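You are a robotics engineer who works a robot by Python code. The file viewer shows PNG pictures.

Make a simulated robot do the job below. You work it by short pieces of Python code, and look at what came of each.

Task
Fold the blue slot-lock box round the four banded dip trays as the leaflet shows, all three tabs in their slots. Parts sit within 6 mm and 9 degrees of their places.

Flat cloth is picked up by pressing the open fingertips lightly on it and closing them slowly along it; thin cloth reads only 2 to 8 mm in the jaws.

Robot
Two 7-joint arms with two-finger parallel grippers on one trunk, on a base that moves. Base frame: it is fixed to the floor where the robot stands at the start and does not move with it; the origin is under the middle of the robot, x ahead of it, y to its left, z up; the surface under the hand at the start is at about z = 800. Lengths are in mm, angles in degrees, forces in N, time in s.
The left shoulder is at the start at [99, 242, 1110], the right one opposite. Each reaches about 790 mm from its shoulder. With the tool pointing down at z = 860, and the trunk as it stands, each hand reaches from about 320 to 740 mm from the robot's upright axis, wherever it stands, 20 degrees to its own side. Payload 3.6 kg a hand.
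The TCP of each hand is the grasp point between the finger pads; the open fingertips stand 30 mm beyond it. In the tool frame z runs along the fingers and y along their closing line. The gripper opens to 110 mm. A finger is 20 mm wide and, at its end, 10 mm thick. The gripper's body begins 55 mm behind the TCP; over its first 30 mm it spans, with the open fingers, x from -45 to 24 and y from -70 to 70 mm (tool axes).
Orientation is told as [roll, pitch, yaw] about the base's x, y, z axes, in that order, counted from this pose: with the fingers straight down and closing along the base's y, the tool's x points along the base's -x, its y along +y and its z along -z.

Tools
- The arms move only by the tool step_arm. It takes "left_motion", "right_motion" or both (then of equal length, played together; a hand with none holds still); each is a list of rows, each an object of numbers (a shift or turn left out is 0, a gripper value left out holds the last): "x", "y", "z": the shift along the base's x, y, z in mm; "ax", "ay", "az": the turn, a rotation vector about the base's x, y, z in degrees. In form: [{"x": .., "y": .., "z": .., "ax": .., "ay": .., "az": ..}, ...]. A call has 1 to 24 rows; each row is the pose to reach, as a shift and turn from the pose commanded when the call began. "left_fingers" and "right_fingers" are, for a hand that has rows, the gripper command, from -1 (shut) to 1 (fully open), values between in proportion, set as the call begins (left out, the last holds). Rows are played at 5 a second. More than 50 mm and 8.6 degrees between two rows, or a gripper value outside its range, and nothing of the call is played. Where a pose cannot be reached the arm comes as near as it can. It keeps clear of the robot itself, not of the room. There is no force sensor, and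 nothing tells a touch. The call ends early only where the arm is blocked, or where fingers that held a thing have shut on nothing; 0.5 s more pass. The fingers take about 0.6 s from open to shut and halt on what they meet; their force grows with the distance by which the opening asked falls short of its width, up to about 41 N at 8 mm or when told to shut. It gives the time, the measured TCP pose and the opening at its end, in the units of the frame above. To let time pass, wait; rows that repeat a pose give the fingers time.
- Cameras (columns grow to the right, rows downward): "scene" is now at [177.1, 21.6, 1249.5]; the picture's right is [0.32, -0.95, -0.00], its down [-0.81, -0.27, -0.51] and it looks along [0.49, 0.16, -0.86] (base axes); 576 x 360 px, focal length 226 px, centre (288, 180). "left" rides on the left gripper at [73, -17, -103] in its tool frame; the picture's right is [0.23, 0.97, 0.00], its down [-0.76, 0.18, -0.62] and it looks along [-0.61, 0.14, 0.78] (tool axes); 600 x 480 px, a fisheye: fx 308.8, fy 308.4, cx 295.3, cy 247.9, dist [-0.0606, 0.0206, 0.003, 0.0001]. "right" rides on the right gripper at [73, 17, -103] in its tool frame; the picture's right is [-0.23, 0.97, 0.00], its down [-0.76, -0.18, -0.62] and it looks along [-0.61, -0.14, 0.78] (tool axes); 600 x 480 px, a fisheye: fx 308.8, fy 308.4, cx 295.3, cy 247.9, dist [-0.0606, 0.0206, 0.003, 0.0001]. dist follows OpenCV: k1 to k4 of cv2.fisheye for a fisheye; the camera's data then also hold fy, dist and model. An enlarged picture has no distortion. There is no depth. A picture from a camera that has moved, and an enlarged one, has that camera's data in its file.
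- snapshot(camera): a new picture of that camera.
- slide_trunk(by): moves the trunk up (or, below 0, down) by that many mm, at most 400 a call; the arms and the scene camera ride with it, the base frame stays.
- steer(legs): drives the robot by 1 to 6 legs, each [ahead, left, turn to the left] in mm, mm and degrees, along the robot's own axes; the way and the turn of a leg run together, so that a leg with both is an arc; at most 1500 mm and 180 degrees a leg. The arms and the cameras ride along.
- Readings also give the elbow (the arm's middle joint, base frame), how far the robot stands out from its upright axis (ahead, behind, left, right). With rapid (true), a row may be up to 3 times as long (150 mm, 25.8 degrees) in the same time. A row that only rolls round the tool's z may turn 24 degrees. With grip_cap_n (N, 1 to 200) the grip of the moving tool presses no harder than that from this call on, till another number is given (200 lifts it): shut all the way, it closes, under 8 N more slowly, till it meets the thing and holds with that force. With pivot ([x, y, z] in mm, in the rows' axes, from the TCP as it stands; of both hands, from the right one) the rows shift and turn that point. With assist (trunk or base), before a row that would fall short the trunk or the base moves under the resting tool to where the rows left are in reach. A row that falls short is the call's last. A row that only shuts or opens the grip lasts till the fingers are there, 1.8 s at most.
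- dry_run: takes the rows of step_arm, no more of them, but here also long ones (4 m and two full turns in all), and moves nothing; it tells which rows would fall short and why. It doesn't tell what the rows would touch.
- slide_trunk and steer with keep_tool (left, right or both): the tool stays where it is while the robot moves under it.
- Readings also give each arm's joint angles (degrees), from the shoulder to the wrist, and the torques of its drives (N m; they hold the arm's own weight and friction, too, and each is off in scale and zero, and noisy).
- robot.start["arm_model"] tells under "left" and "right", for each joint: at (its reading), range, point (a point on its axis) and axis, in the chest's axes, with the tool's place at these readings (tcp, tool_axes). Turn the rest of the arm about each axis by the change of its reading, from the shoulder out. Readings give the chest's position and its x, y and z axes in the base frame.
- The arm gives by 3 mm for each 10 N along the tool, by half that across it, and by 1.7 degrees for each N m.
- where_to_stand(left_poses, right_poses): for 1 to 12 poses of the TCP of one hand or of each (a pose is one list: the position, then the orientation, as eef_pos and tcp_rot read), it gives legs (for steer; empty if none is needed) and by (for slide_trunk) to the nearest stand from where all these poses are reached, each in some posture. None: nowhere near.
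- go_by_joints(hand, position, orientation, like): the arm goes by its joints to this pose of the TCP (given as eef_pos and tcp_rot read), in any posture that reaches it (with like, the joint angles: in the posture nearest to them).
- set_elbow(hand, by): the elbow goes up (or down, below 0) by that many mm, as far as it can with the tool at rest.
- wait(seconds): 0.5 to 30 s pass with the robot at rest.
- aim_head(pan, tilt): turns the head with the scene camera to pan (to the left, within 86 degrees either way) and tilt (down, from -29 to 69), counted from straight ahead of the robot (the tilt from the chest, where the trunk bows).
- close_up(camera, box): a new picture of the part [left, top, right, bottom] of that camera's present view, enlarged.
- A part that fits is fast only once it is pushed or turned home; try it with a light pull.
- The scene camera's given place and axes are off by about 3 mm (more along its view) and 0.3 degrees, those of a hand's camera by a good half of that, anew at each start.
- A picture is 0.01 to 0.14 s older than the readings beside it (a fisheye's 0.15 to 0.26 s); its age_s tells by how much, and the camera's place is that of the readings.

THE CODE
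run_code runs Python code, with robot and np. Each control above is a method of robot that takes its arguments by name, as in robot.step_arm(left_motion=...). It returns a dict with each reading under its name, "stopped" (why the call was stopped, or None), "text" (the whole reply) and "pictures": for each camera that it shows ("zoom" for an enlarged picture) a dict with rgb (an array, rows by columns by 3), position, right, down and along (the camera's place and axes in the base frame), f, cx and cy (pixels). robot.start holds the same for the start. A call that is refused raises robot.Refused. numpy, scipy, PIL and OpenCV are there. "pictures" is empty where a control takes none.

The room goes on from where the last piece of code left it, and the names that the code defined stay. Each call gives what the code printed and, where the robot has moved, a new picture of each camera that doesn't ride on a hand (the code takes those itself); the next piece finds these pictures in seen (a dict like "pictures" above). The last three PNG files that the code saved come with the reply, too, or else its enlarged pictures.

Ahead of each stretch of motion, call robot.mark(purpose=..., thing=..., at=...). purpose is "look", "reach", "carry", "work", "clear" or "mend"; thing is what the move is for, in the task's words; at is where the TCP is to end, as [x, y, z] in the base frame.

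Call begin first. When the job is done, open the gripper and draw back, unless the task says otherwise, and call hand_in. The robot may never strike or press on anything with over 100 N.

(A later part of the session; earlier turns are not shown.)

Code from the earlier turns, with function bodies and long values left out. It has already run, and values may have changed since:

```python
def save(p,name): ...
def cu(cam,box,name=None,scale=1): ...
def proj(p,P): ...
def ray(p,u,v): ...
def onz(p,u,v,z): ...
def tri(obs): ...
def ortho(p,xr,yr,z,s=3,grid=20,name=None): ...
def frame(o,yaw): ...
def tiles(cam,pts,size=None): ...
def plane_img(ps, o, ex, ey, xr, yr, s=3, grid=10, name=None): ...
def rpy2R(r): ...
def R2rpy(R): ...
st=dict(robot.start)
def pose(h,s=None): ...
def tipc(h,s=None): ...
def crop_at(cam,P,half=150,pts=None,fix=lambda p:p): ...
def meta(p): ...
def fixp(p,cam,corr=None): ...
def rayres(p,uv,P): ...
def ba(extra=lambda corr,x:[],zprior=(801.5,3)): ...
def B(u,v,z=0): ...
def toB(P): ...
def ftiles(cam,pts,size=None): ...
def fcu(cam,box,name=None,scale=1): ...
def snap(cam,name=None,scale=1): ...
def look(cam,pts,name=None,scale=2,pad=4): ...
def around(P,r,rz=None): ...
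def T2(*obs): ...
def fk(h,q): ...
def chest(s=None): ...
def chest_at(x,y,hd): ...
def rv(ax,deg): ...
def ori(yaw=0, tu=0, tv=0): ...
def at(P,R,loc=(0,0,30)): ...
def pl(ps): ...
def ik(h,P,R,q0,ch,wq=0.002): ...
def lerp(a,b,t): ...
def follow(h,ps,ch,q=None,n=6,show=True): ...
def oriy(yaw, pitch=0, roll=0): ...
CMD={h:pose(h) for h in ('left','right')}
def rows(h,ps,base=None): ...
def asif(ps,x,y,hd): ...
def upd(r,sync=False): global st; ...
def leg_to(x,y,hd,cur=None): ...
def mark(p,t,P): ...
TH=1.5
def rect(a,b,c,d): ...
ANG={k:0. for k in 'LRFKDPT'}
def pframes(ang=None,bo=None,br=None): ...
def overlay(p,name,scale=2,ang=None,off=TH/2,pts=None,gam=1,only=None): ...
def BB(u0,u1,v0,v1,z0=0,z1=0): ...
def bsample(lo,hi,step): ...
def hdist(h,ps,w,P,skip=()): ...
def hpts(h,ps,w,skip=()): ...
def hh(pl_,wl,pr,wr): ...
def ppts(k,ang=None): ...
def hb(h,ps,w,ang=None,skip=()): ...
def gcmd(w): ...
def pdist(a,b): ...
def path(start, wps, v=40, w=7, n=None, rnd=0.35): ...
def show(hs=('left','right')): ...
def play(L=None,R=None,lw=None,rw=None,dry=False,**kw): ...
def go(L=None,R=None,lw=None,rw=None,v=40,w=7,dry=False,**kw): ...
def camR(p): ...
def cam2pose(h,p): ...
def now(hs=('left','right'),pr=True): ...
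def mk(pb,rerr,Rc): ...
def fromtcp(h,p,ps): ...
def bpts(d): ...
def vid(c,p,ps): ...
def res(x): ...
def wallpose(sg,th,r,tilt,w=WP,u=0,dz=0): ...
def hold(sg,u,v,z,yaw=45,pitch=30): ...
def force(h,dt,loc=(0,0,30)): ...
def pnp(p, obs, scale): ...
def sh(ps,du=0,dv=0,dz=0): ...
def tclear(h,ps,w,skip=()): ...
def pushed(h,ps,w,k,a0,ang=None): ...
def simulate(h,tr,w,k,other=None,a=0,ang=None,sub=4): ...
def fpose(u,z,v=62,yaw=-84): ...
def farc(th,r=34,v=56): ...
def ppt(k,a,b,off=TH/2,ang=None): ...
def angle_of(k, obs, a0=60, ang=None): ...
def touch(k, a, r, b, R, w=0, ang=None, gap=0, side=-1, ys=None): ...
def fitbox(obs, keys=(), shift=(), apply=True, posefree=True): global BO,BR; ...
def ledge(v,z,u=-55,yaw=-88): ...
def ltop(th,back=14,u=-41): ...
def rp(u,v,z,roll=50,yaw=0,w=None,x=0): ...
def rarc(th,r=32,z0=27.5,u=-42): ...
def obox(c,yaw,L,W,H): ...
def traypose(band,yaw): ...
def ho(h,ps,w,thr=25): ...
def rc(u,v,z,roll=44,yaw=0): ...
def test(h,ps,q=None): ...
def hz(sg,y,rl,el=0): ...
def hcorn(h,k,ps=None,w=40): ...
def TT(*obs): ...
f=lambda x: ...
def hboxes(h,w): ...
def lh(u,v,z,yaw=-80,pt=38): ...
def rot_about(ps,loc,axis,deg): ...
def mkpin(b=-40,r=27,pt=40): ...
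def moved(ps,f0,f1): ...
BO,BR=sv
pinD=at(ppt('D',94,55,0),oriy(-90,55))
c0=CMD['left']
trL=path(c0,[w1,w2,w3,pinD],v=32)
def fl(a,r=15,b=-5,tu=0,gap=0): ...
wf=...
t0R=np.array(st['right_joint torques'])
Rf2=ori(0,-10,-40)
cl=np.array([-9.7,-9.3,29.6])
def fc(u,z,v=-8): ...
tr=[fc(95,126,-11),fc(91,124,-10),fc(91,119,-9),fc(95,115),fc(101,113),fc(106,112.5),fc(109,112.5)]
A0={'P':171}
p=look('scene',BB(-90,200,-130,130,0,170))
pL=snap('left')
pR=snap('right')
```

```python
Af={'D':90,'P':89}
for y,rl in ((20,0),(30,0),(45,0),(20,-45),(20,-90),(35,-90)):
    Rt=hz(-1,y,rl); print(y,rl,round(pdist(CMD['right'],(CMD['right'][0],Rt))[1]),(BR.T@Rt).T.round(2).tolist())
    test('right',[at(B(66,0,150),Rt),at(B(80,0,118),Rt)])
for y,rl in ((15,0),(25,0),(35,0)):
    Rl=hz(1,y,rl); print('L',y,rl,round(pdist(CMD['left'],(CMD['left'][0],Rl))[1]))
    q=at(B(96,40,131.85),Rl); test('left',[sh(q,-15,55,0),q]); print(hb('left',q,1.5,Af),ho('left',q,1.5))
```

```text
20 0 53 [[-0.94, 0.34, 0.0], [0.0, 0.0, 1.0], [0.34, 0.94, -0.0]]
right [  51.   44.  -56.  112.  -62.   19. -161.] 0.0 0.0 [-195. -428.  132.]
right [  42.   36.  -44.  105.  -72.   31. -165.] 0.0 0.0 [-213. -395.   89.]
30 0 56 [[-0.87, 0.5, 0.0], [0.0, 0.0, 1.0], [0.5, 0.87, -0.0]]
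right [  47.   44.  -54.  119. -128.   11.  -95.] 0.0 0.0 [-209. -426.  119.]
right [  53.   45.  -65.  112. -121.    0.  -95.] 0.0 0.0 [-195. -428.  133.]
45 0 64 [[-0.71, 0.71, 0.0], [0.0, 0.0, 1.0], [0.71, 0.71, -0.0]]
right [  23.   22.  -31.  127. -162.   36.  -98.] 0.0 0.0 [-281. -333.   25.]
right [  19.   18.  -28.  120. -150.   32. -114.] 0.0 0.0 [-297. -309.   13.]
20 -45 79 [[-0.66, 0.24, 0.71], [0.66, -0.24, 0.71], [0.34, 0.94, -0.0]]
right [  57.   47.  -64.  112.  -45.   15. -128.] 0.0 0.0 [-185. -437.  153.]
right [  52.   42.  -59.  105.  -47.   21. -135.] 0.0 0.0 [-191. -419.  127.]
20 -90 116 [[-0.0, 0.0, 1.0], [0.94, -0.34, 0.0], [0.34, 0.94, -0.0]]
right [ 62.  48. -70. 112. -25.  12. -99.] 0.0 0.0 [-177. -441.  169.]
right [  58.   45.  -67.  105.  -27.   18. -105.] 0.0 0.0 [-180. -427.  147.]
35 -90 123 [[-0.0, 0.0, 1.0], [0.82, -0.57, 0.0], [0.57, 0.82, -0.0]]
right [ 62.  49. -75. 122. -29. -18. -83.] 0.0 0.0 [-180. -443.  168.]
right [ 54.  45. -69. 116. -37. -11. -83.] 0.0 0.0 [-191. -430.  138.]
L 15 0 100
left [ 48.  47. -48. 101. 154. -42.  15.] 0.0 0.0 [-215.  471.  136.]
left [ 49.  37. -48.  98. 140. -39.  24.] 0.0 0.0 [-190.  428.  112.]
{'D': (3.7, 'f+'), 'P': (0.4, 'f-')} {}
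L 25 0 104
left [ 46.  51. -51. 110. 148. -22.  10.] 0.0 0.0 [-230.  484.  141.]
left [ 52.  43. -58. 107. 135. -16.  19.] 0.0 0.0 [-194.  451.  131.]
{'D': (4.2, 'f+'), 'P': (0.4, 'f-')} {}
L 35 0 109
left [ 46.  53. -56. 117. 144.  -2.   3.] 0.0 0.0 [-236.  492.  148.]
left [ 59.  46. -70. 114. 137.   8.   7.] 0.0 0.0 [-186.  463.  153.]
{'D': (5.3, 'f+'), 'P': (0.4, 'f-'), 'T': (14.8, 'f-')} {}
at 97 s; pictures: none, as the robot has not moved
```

```python
Rt=hz(-1,15,-90); Rl=hz(1,18,0)
rel=[fc(110.5,112.5),fc(104,112.5),fc(97,114.5),fc(91.5,120),fc(89,127),fc(88,134),fc(86,141)]
cb=np.array([-9.7,9.3,29.6]); ct=np.array([9.7,9.3,29.6])   # far-bottom, far-top corner
def tb(u,z,v=2): return at(B(u,v,z),Rt,cb)
def tt(u,z,v=2): return at(B(u,v,z),Rt,ct)
preT=tb(78,143)
pinP=at(B(96.5,40,132),Rl)
c0=CMD['left']
wL=[(c0[0]-c0[1][:,2]*48,c0[1]),(pinP[0]-Rl[:,2]*55,Rl),pinP]
trL=path(c0,wL,v=25,w=8.2); trR=path(rel[-1],[preT],n=len(trL))
print(len(trL))
for a,b in zip(trL,trR): print(toB(a[0]+a[1][:,2]*30).round(),hb('left',a,22,Af),ho('left',a,22),'|',toB(b[0]+b[1][:,2]*30).round(),hb('right',b,0,Af),hh(a,22,b,0)[0])
play(L=[c0]*7+trL,R=rel+trR,dry=True)
```

```text
18
[109.  65. 102.] {'D': (11.0, 'F+'), 'P': (14.4, 'f-')} {} | [ 75.  -0. 145.] {'P': (7.1, 'f-'), 'T': (5.8, 'f-')} (67.6, 'f-')
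[109.  84. 115.] {'D': (11.0, 'f+')} {} | [ 73.   1. 145.] {'P': (6.1, 'f-'), 'T': (5.5, 'f-')} (77.3, 'f-')
[106.  94. 123.] {'D': (13.3, 'f+')} {} | [ 72.   2. 145.] {'P': (6.1, 'f-'), 'T': (4.7, 'f-')} (82.6, 'f-')
[103.  93. 124.] {'D': (12.1, 'f+')} {} | [ 70.   2. 145.] {'P': (7.4, 'f-'), 'T': (3.8, 'f-')} (80.4, 'f-')
[100.  92. 125.] {'D': (11.4, 'f+')} {} | [ 69.   3. 146.] {'P': (9.3, 'f-'), 'T': (3.2, 'f-')} (78.7, 'f-')
[ 97.  92. 126.] {'D': (11.2, 'f+')} {} | [ 68.   4. 146.] {'P': (11.0, 'f-'), 'T': (3.7, 'f-')} (77.6, 'f-')
[ 95.  91. 127.] {'D': (11.4, 'f+')} {} | [ 67.   5. 147.] {'P': (12.4, 'f-'), 'T': (5.4, 'f-')} (76.9, 'f-')
[ 92.  91. 128.] {'D': (12.3, 'f+')} {} | [ 67.   5. 148.] {'P': (13.4, 'f-'), 'T': (7.0, 'f-')} (76.8, 'f-')
[ 90.  91. 129.] {'D': (13.3, 'f+')} {} | [ 66.   6. 148.] {'P': (14.1, 'f+'), 'T': (8.1, 'f-')} (77.2, 'f-')
[ 88.  91. 130.] {'D': (14.7, 'f+')} {} | [ 66.   6. 149.] {'P': (14.6, 'f+'), 'T': (9.2, 'f-')} (78.1, 'f-')
[ 86.  91. 131.] {} {} | [ 66.   6. 150.] {'P': (14.8, 'f+'), 'T': (9.9, 'f-')} (78.9, 'f-')
[ 84.  91. 131.] {} {} | [ 66.   6. 151.] {'P': (14.7, 'f+'), 'T': (10.5, 'f-')} (79.5, 'f-')
[ 83.  91. 132.] {} {} | [ 67.   6. 151.] {'P': (14.4, 'f+'), 'T': (10.9, 'f+')} (79.9, 'f-')
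[ 81.  92. 132.] {} {} | [ 67.   6. 152.] {'P': (13.8, 'f+'), 'T': (11.1, 'f+')} (81.0, 'f-')
[ 82.  85. 132.] {} {} | [ 68.   6. 152.] {'P': (13.1, 'f+'), 'T': (11.0, 'f+')} (75.9, 'f-')
[ 89.  63. 132.] {'D': (10.7, 'f+'), 'P': (10.9, 'f-')} {} | [ 68.   5. 153.] {'D': (13.5, 'body'), 'P': (12.4, 'f+'), 'T': (10.7, 'f+')} (55.4, 'f-')
[ 94.  48. 132.] {'D': (5.9, 'f+'), 'P': (10.8, 'f-')} {} | [ 69.   5. 153.] {'D': (13.6, 'body'), 'P': (11.9, 'f+'), 'T': (10.4, 'f+')} (42.3, 'f-')
[ 96.  40. 132.] {'D': (3.5, 'f+'), 'P': (10.8, 'f-')} {} | [ 69.   5. 153.] {'D': (14.8, 'body'), 'P': (11.6, 'f+'), 'T': (10.3, 'f+')} (35.7, 'f-')
25 rows; every row is in reach
at 97 s; pictures: scene
```

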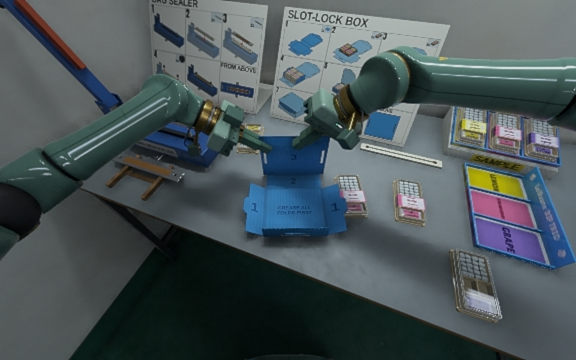

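```python
rel=[fc(110.5,112.5),fc(110.5,112.5),fc(104,112.5),fc(97,114.5),fc(91.5,120),fc(89,127),fc(87,136),fc(84,146)]
mark('work','crease of the front flap',rel[-1][0])
play(R=rel)
p=look('scene',BB(-90,200,-130,130,0,170)); pL=snap('left'); pR=snap('right')
overlay(pR,'c.png',2,Af,off=0); overlay(p,'a.png',2,Af,off=0);
```

```text
["right joints allow a turn about the tool's z of: [360.0, -30.0]"]
right tcp(box) [ 68.31 -20.22 174.3 ] err [-1.17 -0.32  1.77] rot err [-0.1   0.   -0.22] w 0.2 q [ 112.   38. -100.  105.  -88.   51. -135.]
at 99 s; pictures: scene, c.png, a.png
```

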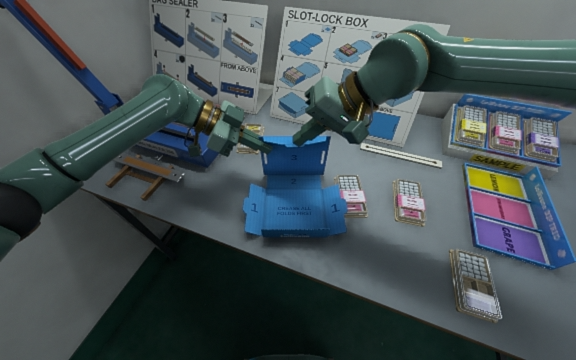

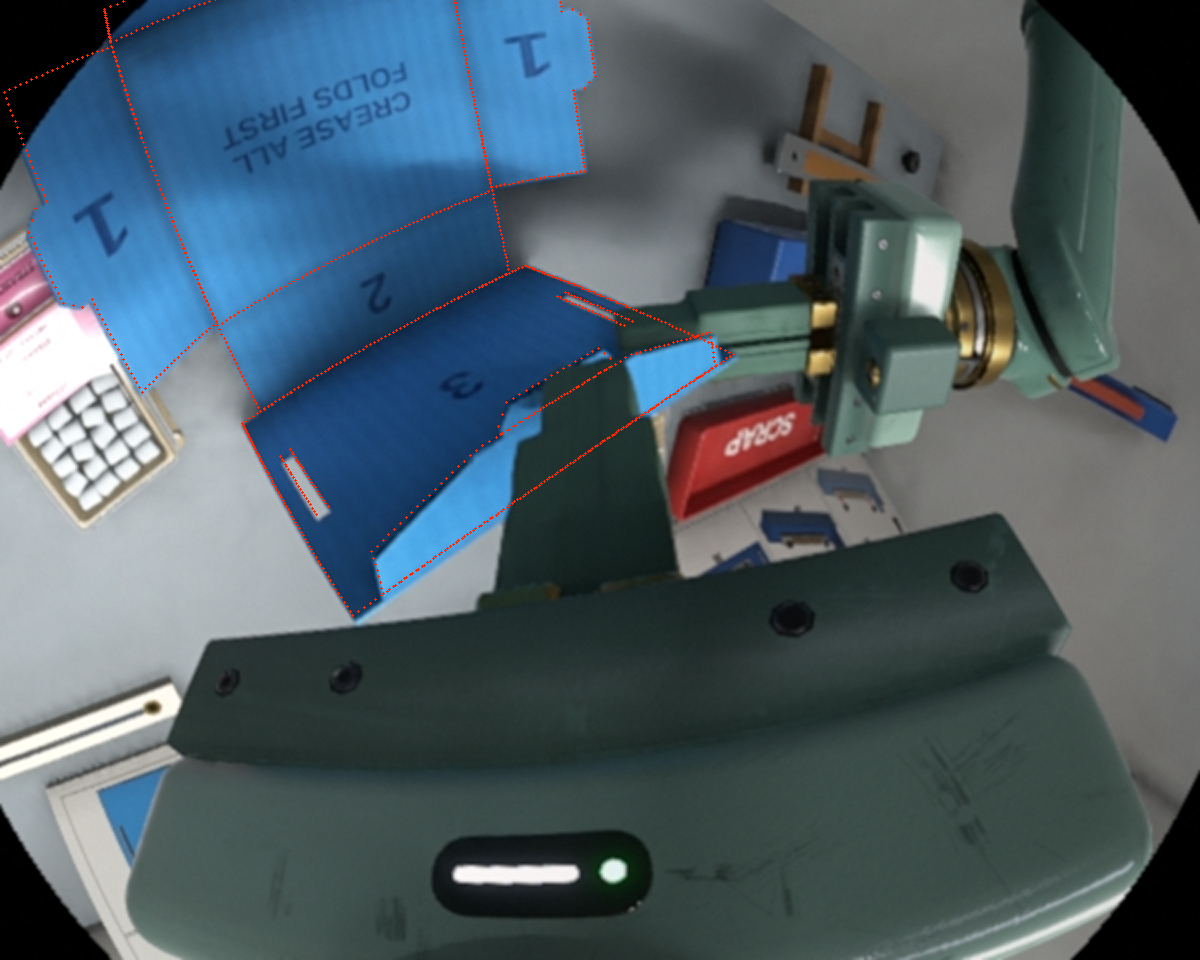

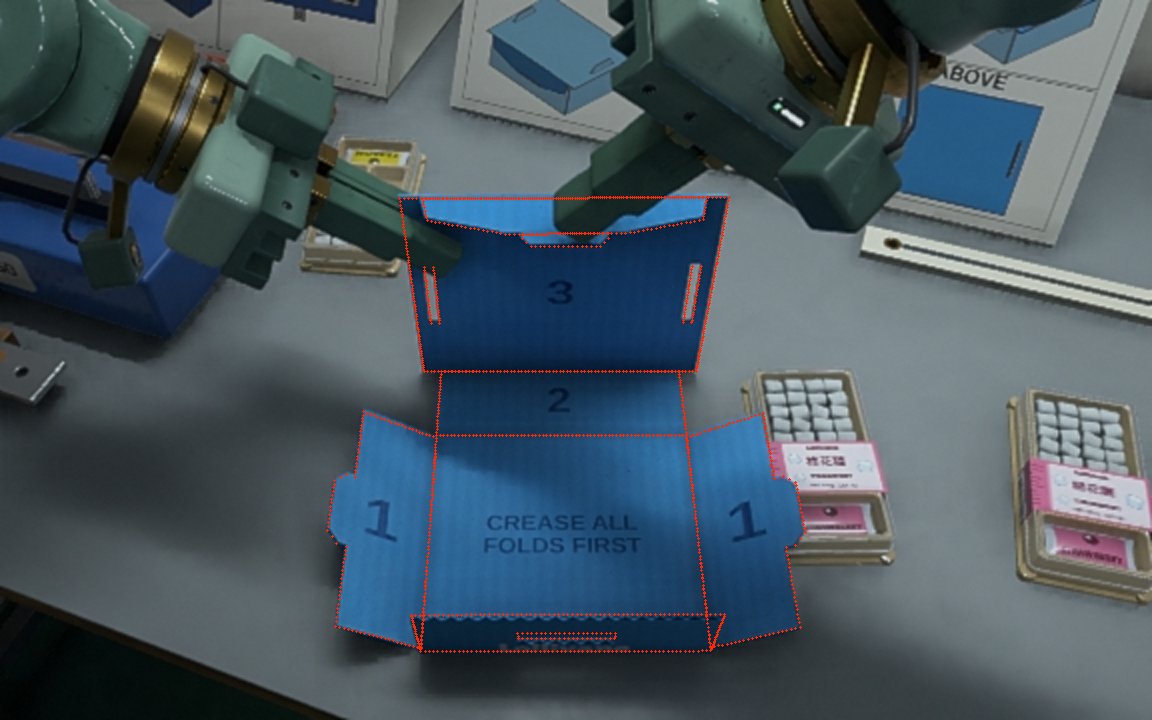

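```python
ANG['P']=89
trR=path(CMD['right'],[preT],n=len(trL))
mark('reach','left end of the front flap',pinP[0])
play(L=[c0]+trL,R=[CMD['right']]+trR,lw=22)
p=look('scene',BB(60,130,-90,90,100,170)); pL=snap('left'); pR=snap('right')
overlay(pL,'b.png',2,off=0); overlay(pR,'c.png',2,off=0); overlay(p,'a.png',2,off=0);
```

```text
["left joints allow a turn about the tool's z of: [220.0, -170.0]", "right joints allow a turn about the tool's z of: [360.0, -100.0]"]
left tcp(box) [ 86.58  70.56 133.5 ] err [-0.65  2.03  1.5 ] rot err [-0.  -0.   0.1] w 22.5 q [ 49.  39. -49. 101. 137. -33.  23.]
right tcp(box) [ 60.24 -24.73 152.8 ] err [-1.11 -0.55  0.1 ] rot err [-0.27  0.13 -0.1 ] w 0.2 q [  66.   47.  -72.  108.  -26.   20. -100.]
at 104 s; pictures: scene, b.png, c.png, a.png
```

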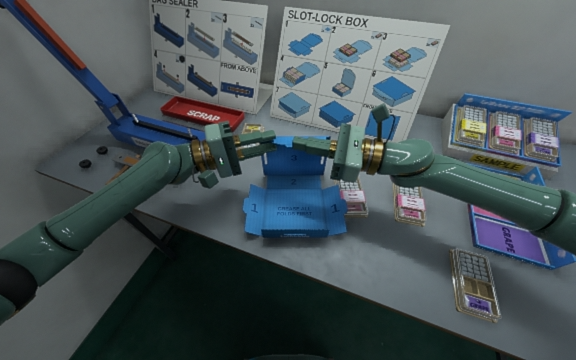

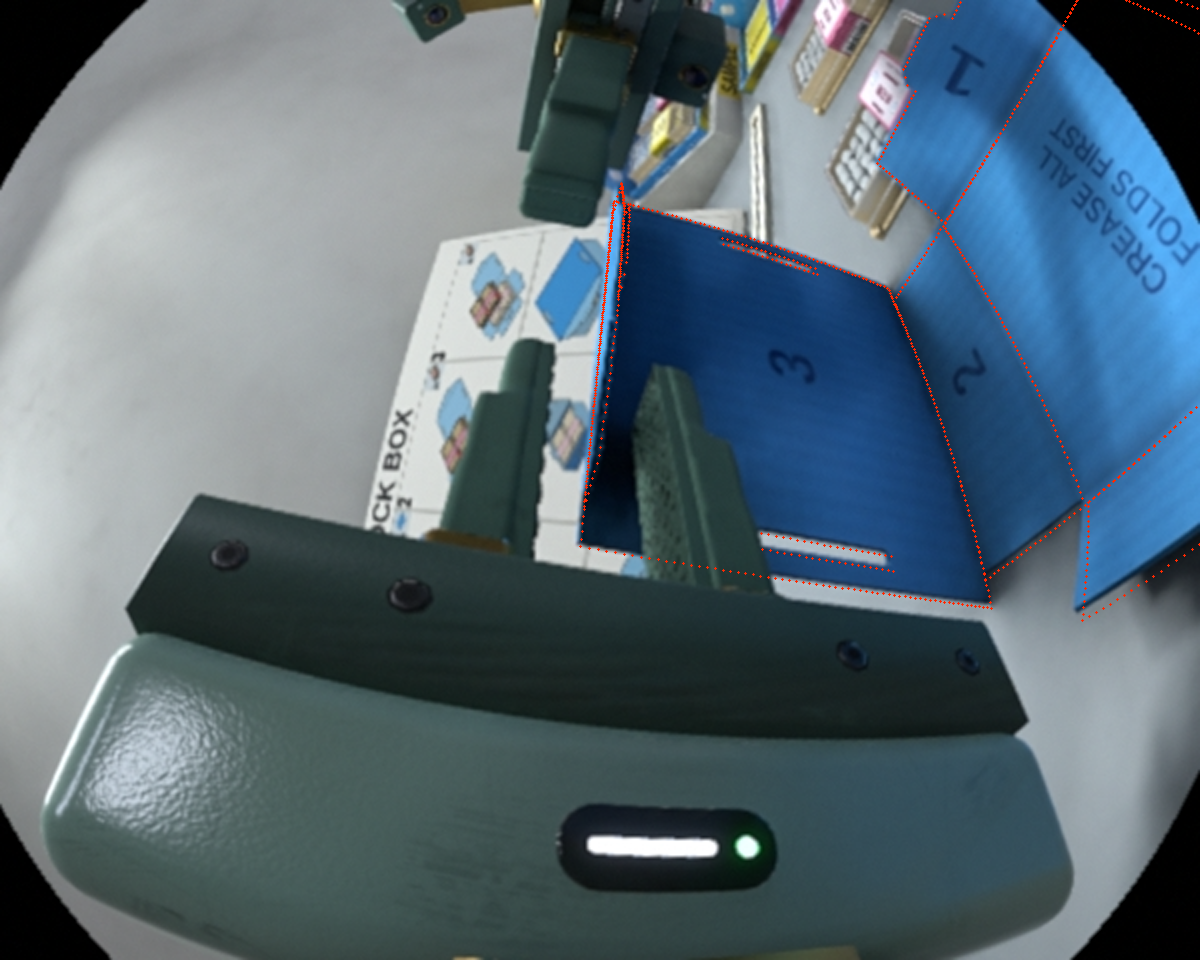

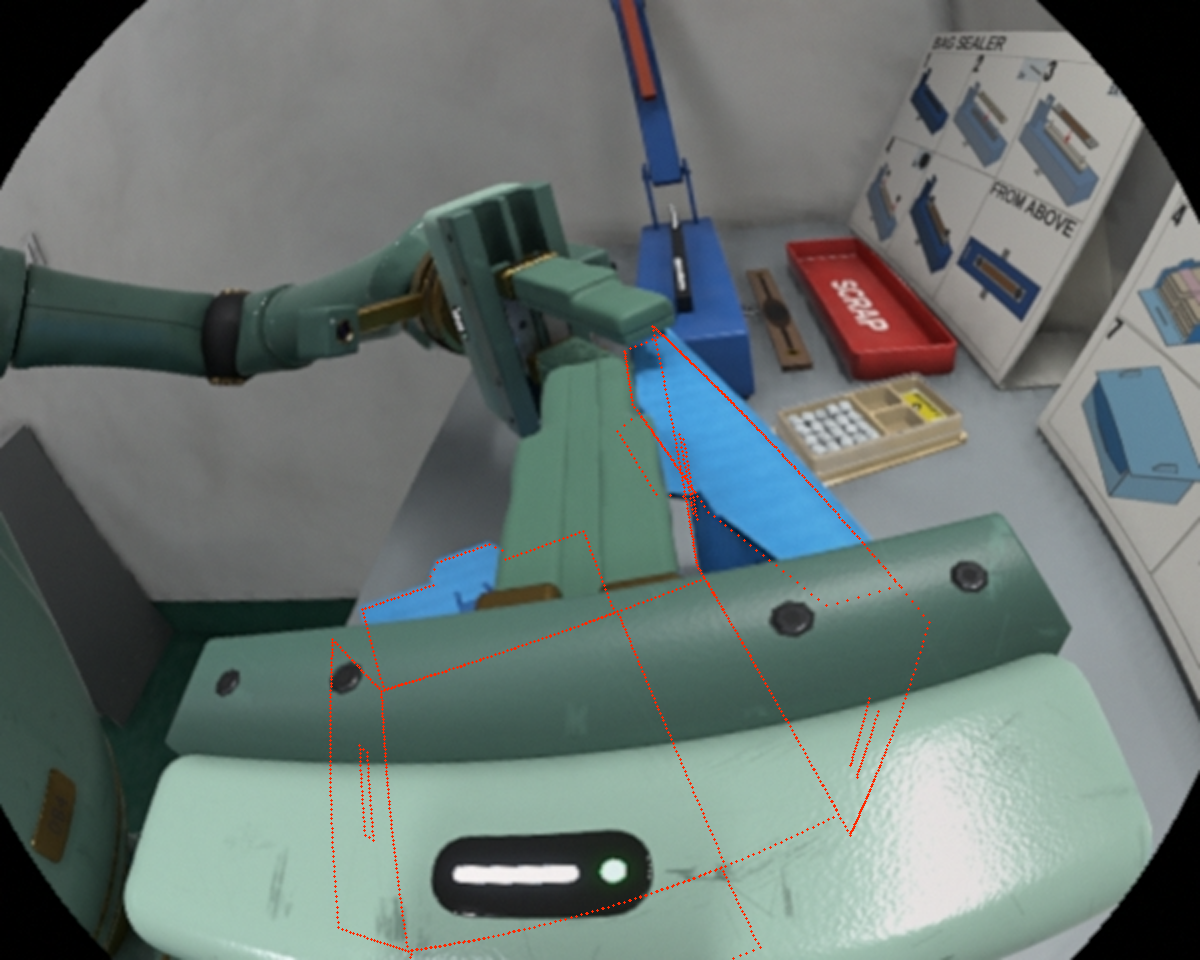

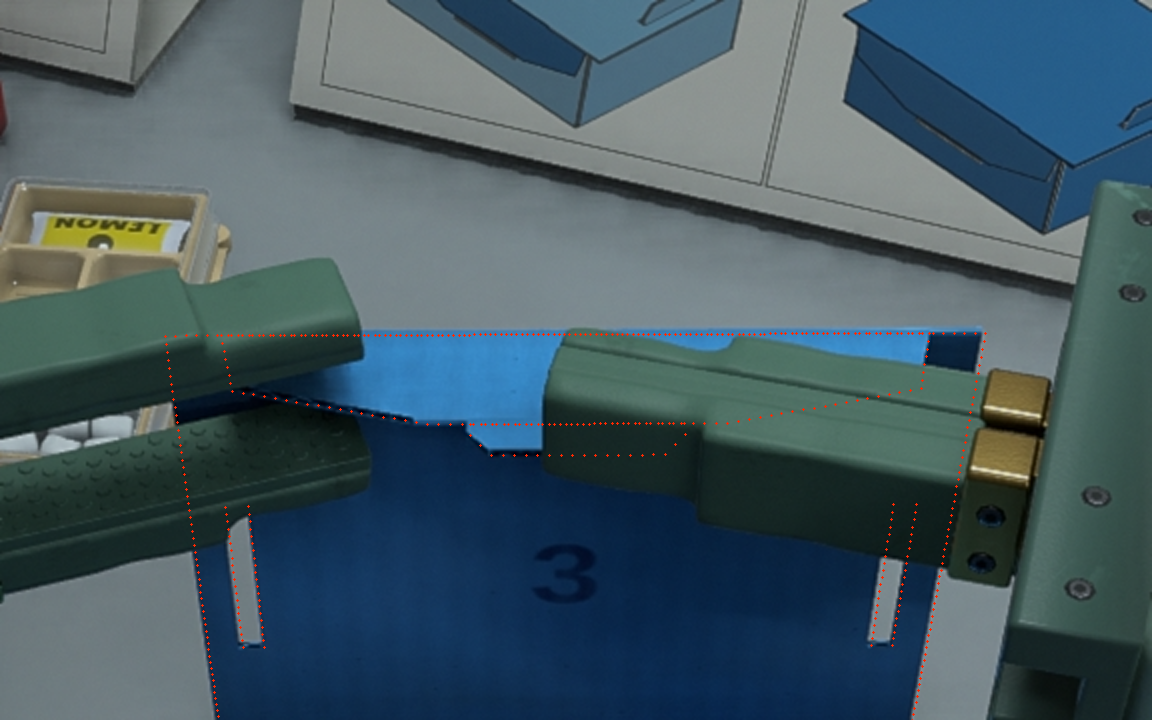

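```python
tr=[tb(80,138),tb(80,132),tb(80,127),tb(80.5,120),tb(81.5,113),tt(82.5,128),tt(85.5,127.5),tt(88,127.5)]
mark('work','crease of the front tab',tr[-1][0])
play(L=[CMD['left']],lw=0)
t0R=np.array(st['right_joint torques'])
play(R=tr)
print(force('right',np.array(st['right_joint torques'])-t0R)); show(['left'])
A0={'T':130}
p=look('scene',BB(60,130,-60,60,100,150)); pL=look('left',BB(60,110,-30,40,105,150)); pR=look('right',BB(60,110,-30,40,105,150))
overlay(pL,'b.png',2,A0,off=0,only=['T']); overlay(pR,'c.png',2,A0,off=0,only=['T']); overlay(p,'a.png',2,A0,off=0,only=['T']);
```

```text
["left joints allow a turn about the tool's z of: [220.0, -170.0]"]
left tcp(box) [ 86.22  70.73 133.8 ] err [-1.01  2.2   1.8 ] rot err [-0.  -0.   0.1] w 0.8 q [ 49.  39. -49. 101. 137. -33.  24.]
["right joints allow a turn about the tool's z of: [360.0, -90.0]"]
right tcp(box) [ 69.26 -25.52 118.1 ] err [-2.1  -1.33  0.3 ] rot err [ 0.03 -0.3   0.2 ] w 0.2 q [  60.   44.  -68.  101.  -28.   26. -107.]
(array([ 3.14, -0.4 , -1.99]), array([ 0.26, -0.18, -0.18, -0.27,  0.05,  0.05,  0.08]))
left tcp(box) [ 88.08  69.98 131.7 ] err [ 0.85  1.44 -0.3 ] rot err [ 0.13 -0.06  0.5 ] w 0.8 q [ 49.  39. -49. 101. 136. -32.  24.]
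at 106 s; pictures: scene, b.png, c.png, a.png
```

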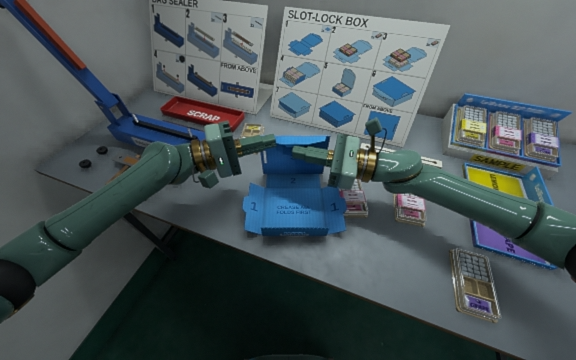

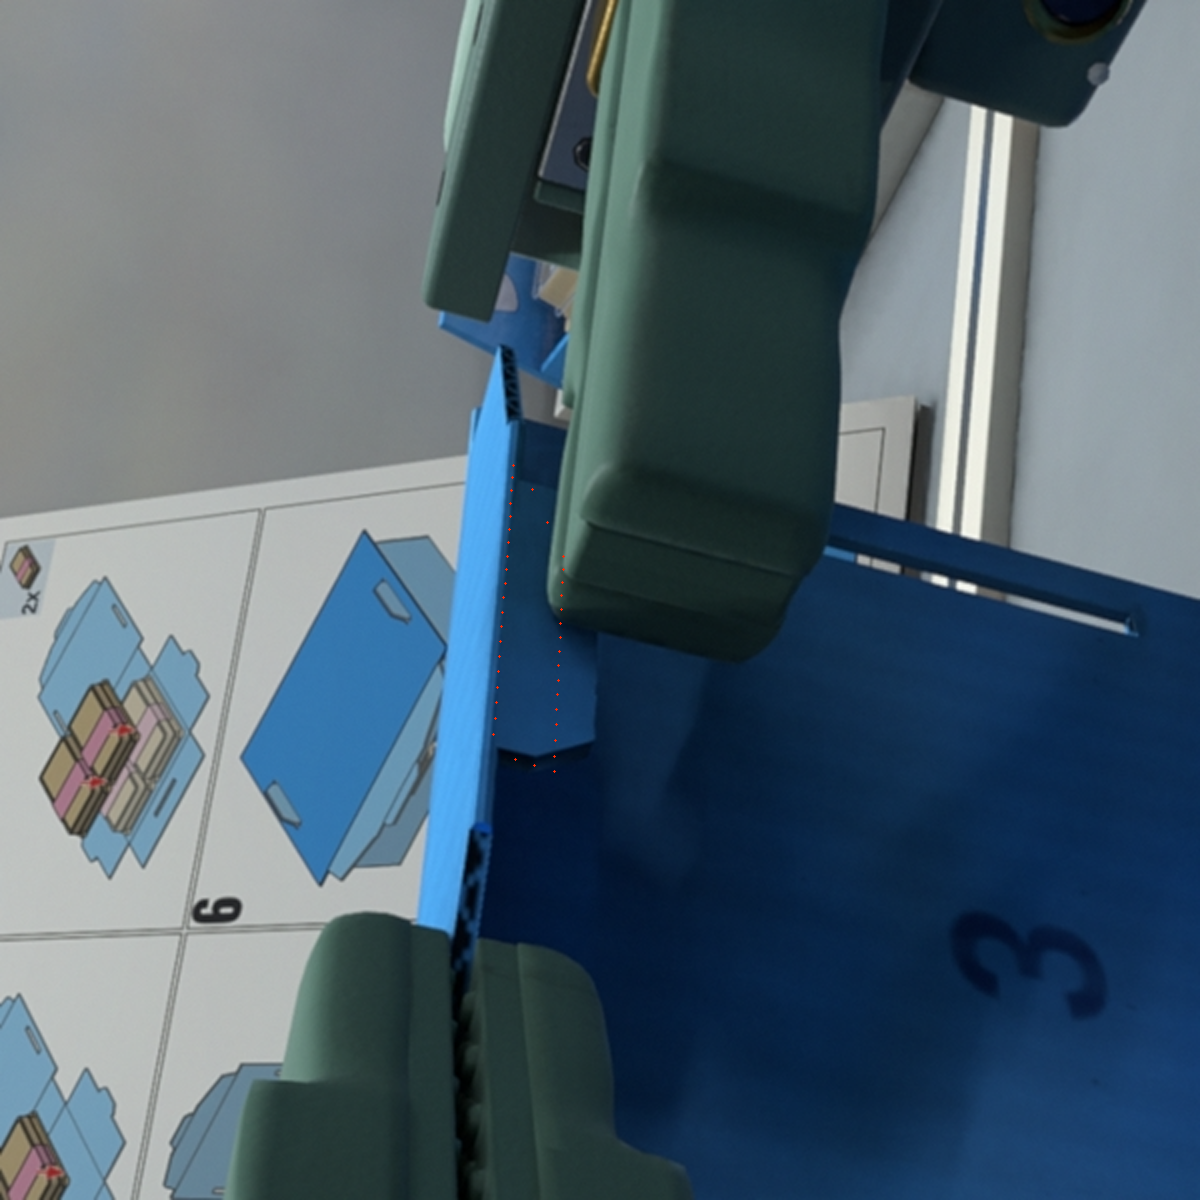

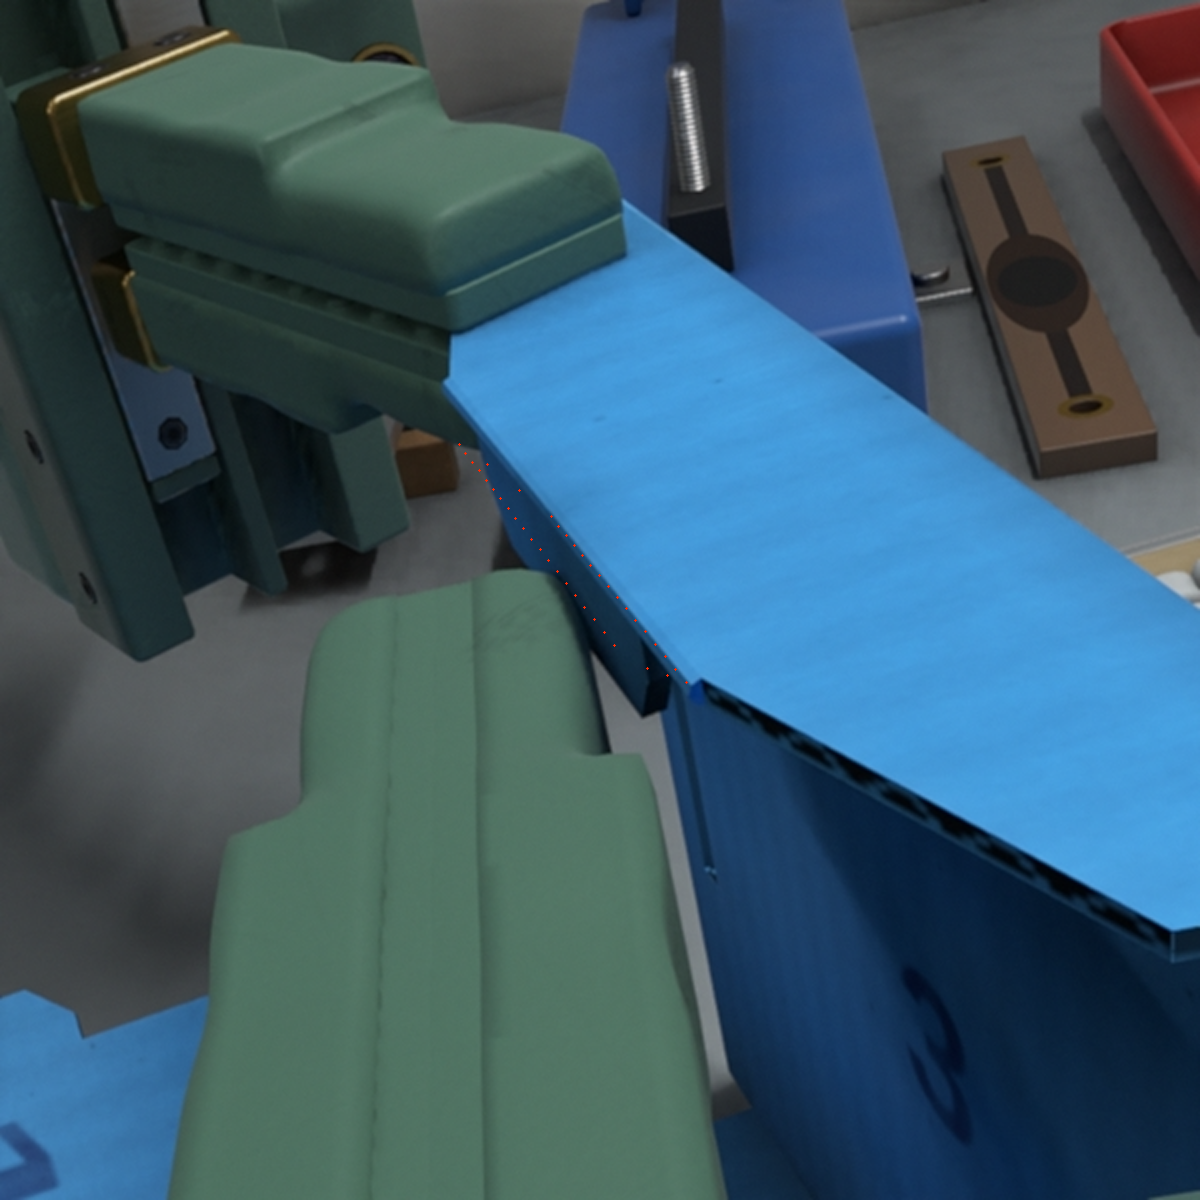

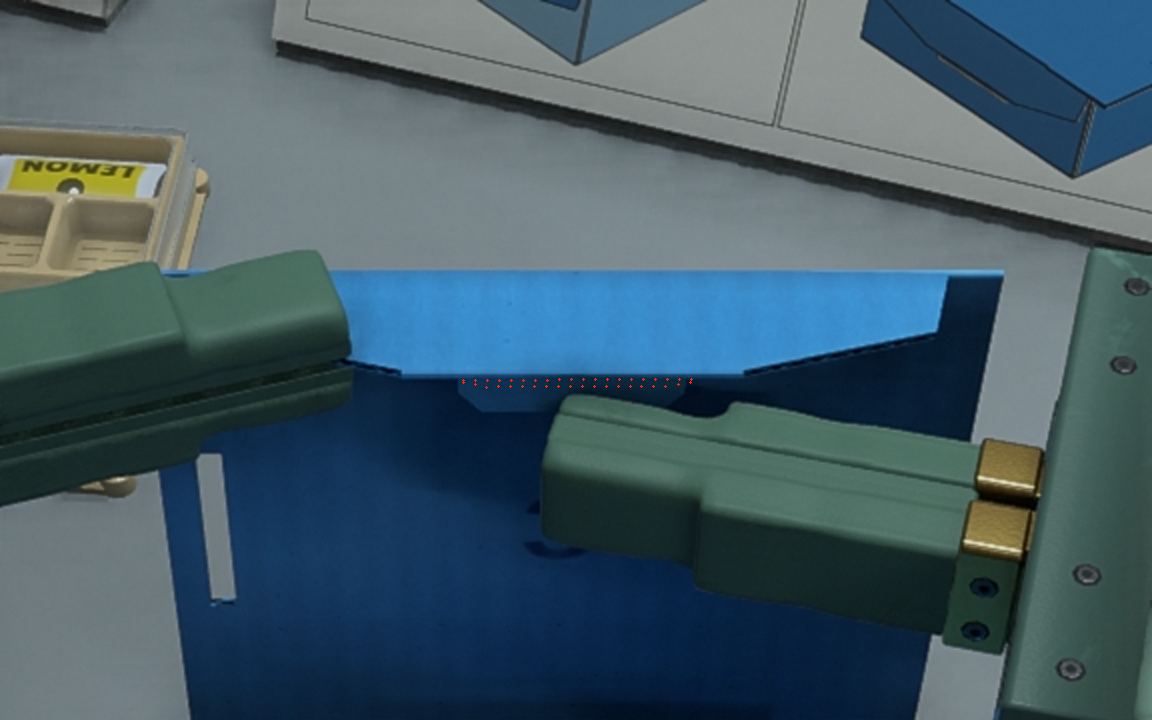

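```python
tr=[tt(92,128),tt(96,129),tt(99,130.5),tt(100.5,132.5)]
print(hb('right',tr[-1],0,{'T':171}))
mark('work','crease of the front tab',tr[-1][0])
play(R=tr)
print(force('right',np.array(st['right_joint torques'])-t0R)); show(['left'])
A0={'T':171}
pL=look('left',BB(60,110,-30,40,105,150)); pR=look('right',BB(60,110,-30,40,105,150))
overlay(pL,'b.png',2,A0,off=0,only=[],gam=.6); overlay(pR,'c.png',2,A0,off=0,only=[]);
```

```text
{'D': (8.0, 'f+'), 'P': (-0.8, 'f+'), 'T': (-2.0, 'f+')}
["right joints allow a turn about the tool's z of: [360.0, -90.0]"]
right tcp(box) [ 82.76 -23.76 121.2 ] err [-1.09  0.42 -1.6 ] rot err [-0.28 -0.1   0.3 ] w 0.2 q [  62.   43.  -69.   99.  -29.   27. -106.]
(array([ 1.24, -0.52,  3.49]), array([ 0.02,  0.39, -0.26,  0.37,  0.04, -0.09,  0.04]))
left tcp(box) [ 87.29  69.24 135.7 ] err [0.06 0.71 3.7 ] rot err [-0.38 -0.12  0.2 ] w 0.8 q [ 49.  39. -49. 101. 137. -33.  23.]
at 108 s; pictures: scene, b.png, c.png
```

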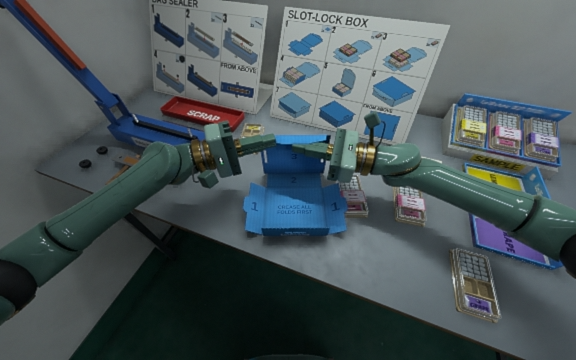

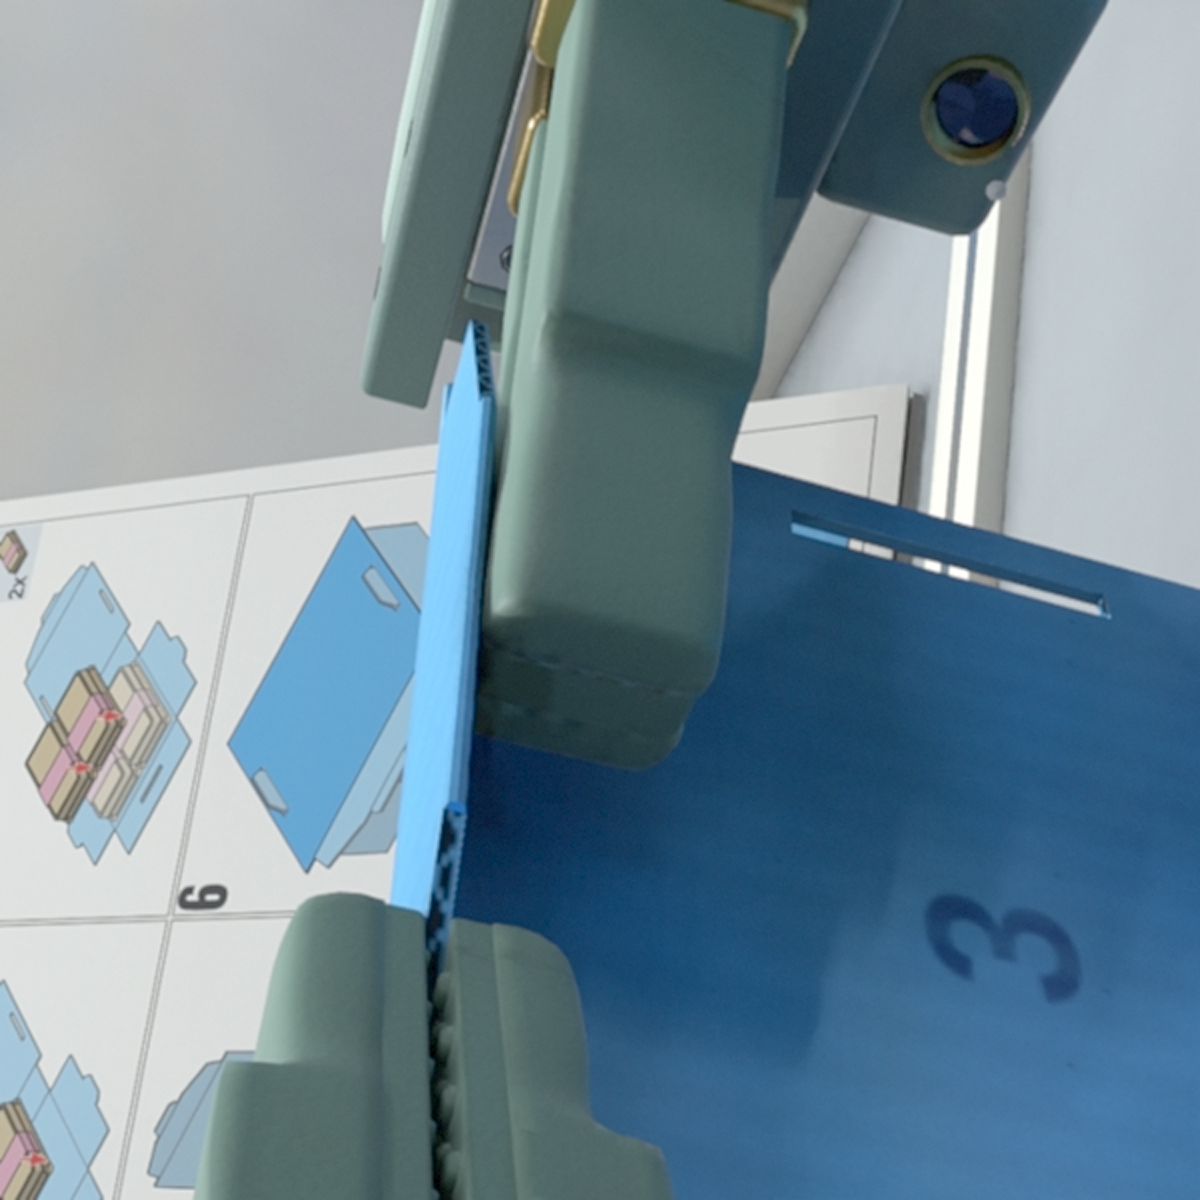

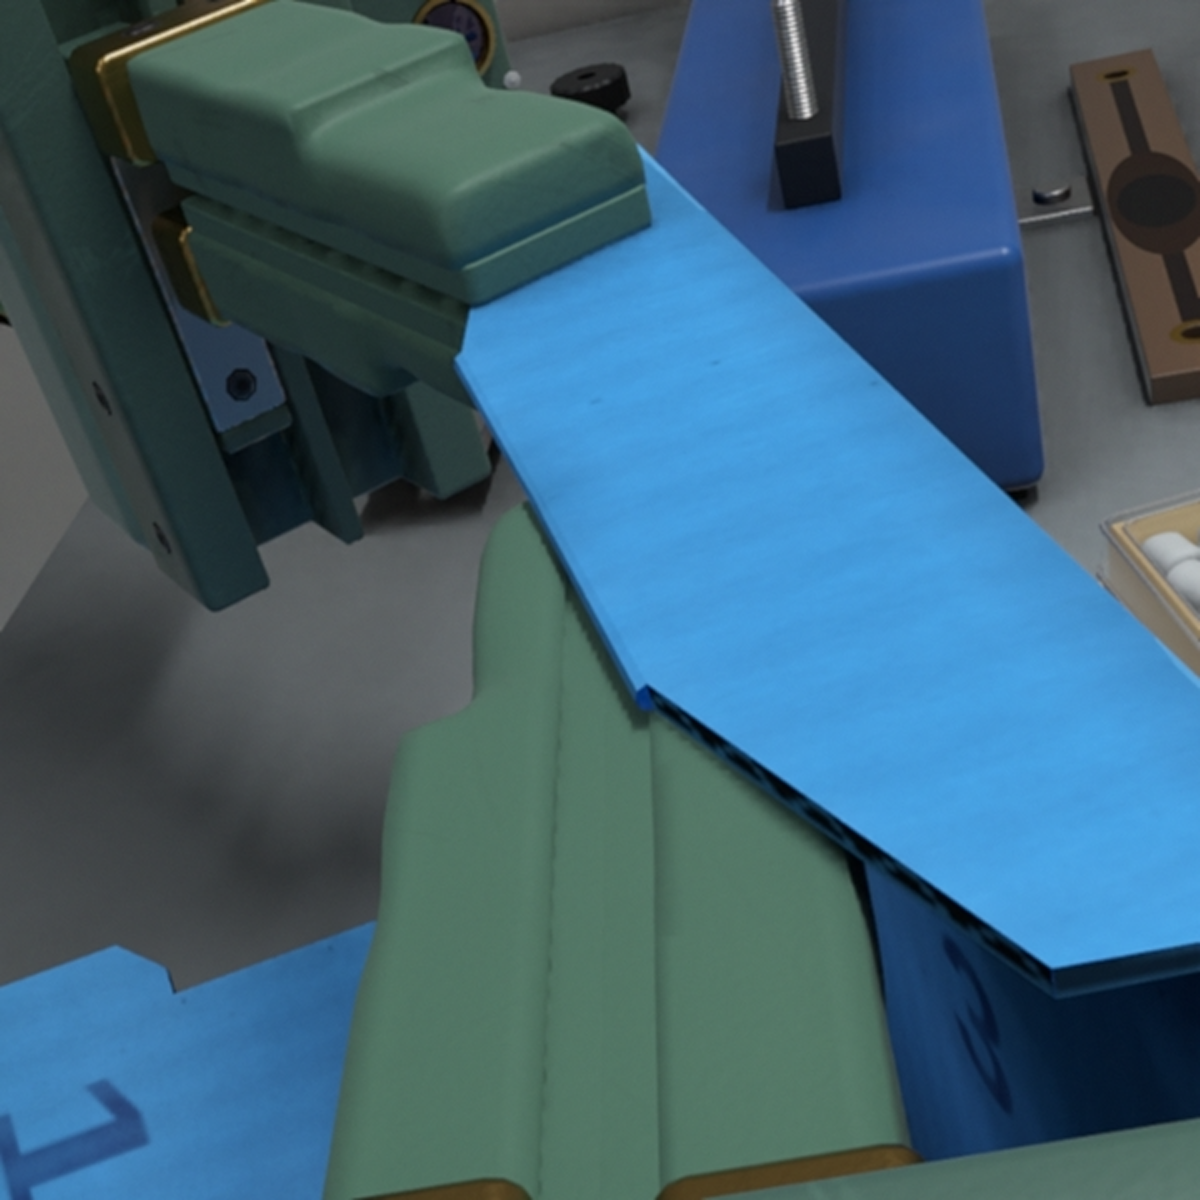

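```python
p=look('scene',BB(-75,70,-120,120,0,45))
overlay(p,'a.png',2,off=0,only=['base','L','R','F'],gam=.8);
p2=look('scene',BB(-75,-55,-75,75,0,45))
overlay(p2,'b.png',2,off=-TH/2,only=[],gam=.7);
```

```text
at 108 s; pictures: a.png, b.png
```

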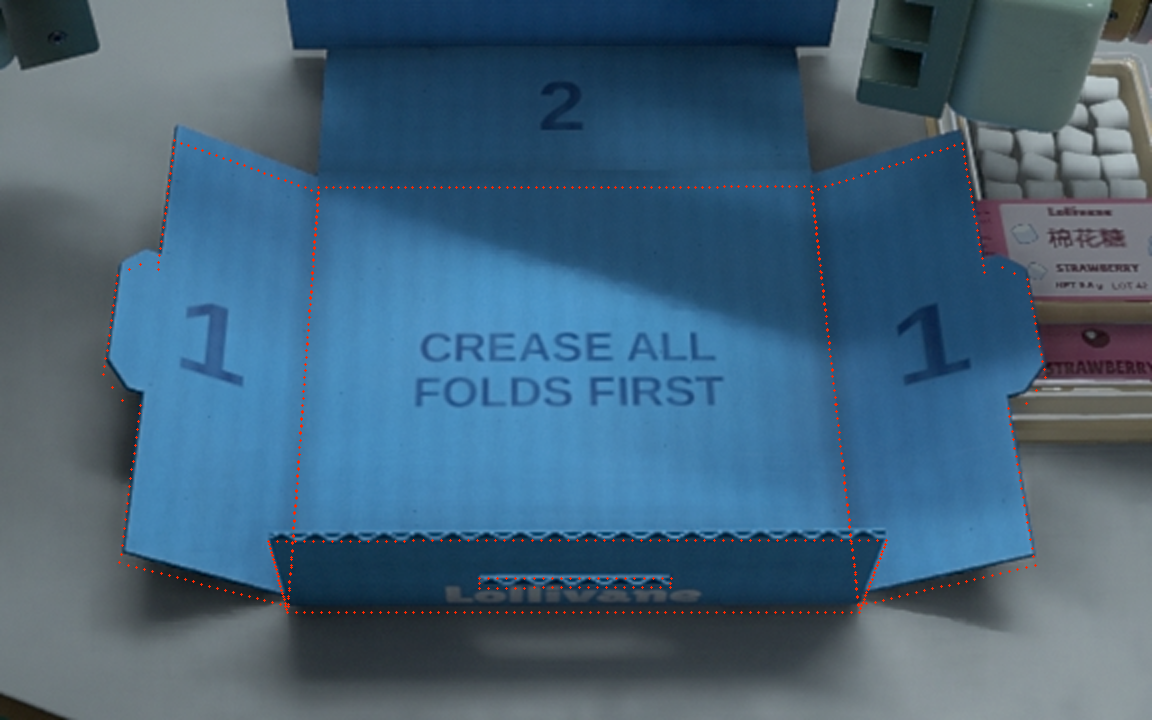

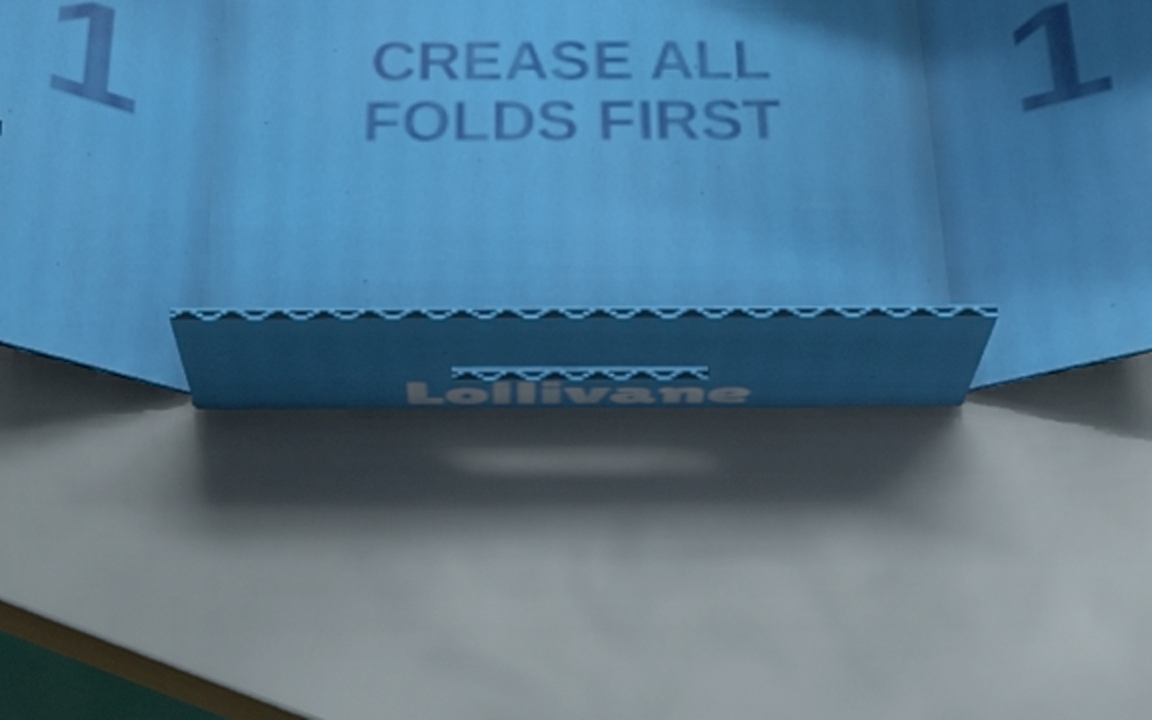

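```python
ANG['T']=90
Rh=ori(0,0,-35)
def rh(u,v,z,R=None): return at(B(u,v,z),Rh if R is None else R,(0,-9.3,29.6))
relT=[tt(100.5,134),tt(100.5,134),tt(98,130),tt(94,126),tt(88,122)]
trR=relT+path(relT[-1],[lerp(tt(55,108,-5),rh(0,-30,20),.08),rh(0,-30,16)],v=25,w=8.2)[:-2]+[rh(0,-30,14),rh(0,-30,5),rh(0,-30,-1),rh(0,-30,-4.5)]
for b in trR[4:]: print(toB(b[0]+b[1][:,2]*30).round(),hb('right',b,0),ho('right',b,0),hh(CMD['left'],1,b,0)[0])
print([tuple(np.round(pdist(a,b),1)) for a,b in zip(trR[:-1],trR[1:])][-7:])
play(R=trR,dry=True); test('right',[trR[-1]])
```

```text
[ 79.   5. 112.] {'D': (11.8, 'body'), 'P': (9.9, 'f+'), 'T': (1.5, 'f+')} {} (33.1, 'f+')
[ 68.   3. 107.] {'T': (9.2, 'f+')} {} (37.8, 'f+')
[46. -1. 95.] {} {} (53.2, 'f+')
[37. -3. 88.] {} {} (62.0, 'f+')
[32. -3. 83.] {} {} (67.3, 'f+')
[28. -4. 77.] {} {} (73.3, 'f+')
[24. -5. 71.] {} {} (79.7, 'f+')
[20. -7. 65.] {} {} (86.6, 'f+')
[17. -8. 60.] {} {} (93.7, 'f+')
[ 14. -10.  54.] {} {} (99.0, 'f+')
[ 11. -12.  48.] {} {} (96.9, 'f+')
[  8. -13.  42.] {} {} (92.0, 'f+')
[  6. -16.  37.] {} {} (88.0, 'f+')
[  4. -18.  31.] {} {} (85.8, 'f+')
[  2. -20.  26.] {} {} (85.9, 'f+')
[ -0. -22.  19.] {'base': (12.5, 'f-')} {} (88.5, 'f+')
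[ -0. -22.  10.] {'base': (3.6, 'f-')} {} (89.0, 'f+')
[ -0. -22.   4.] {'base': (-1.6, 'f-'), 'R': (12.9, 'body')} {} (89.8, 'f+')
[ -0. -22.   1.] {'base': (-4.0, 'f-'), 'R': (9.4, 'body')} {} (90.4, 'f+')
[(np.float64(4.7), np.float64(7.8)), (np.float64(4.7), np.float64(7.8)), (np.float64(4.7), np.float64(7.8)), (np.float64(6.4), np.float64(7.8)), (np.float64(9.0), np.float64(0.0)), (np.float64(6.0), np.float64(0.0)), (np.float64(3.5), np.float64(0.0))]
23 rows; every row is in reach
right [  94.   40. -104.  111. -102.   48. -127.] 0.0 0.0 [-104. -405.  264.]
at 108 s; pictures: scene
```

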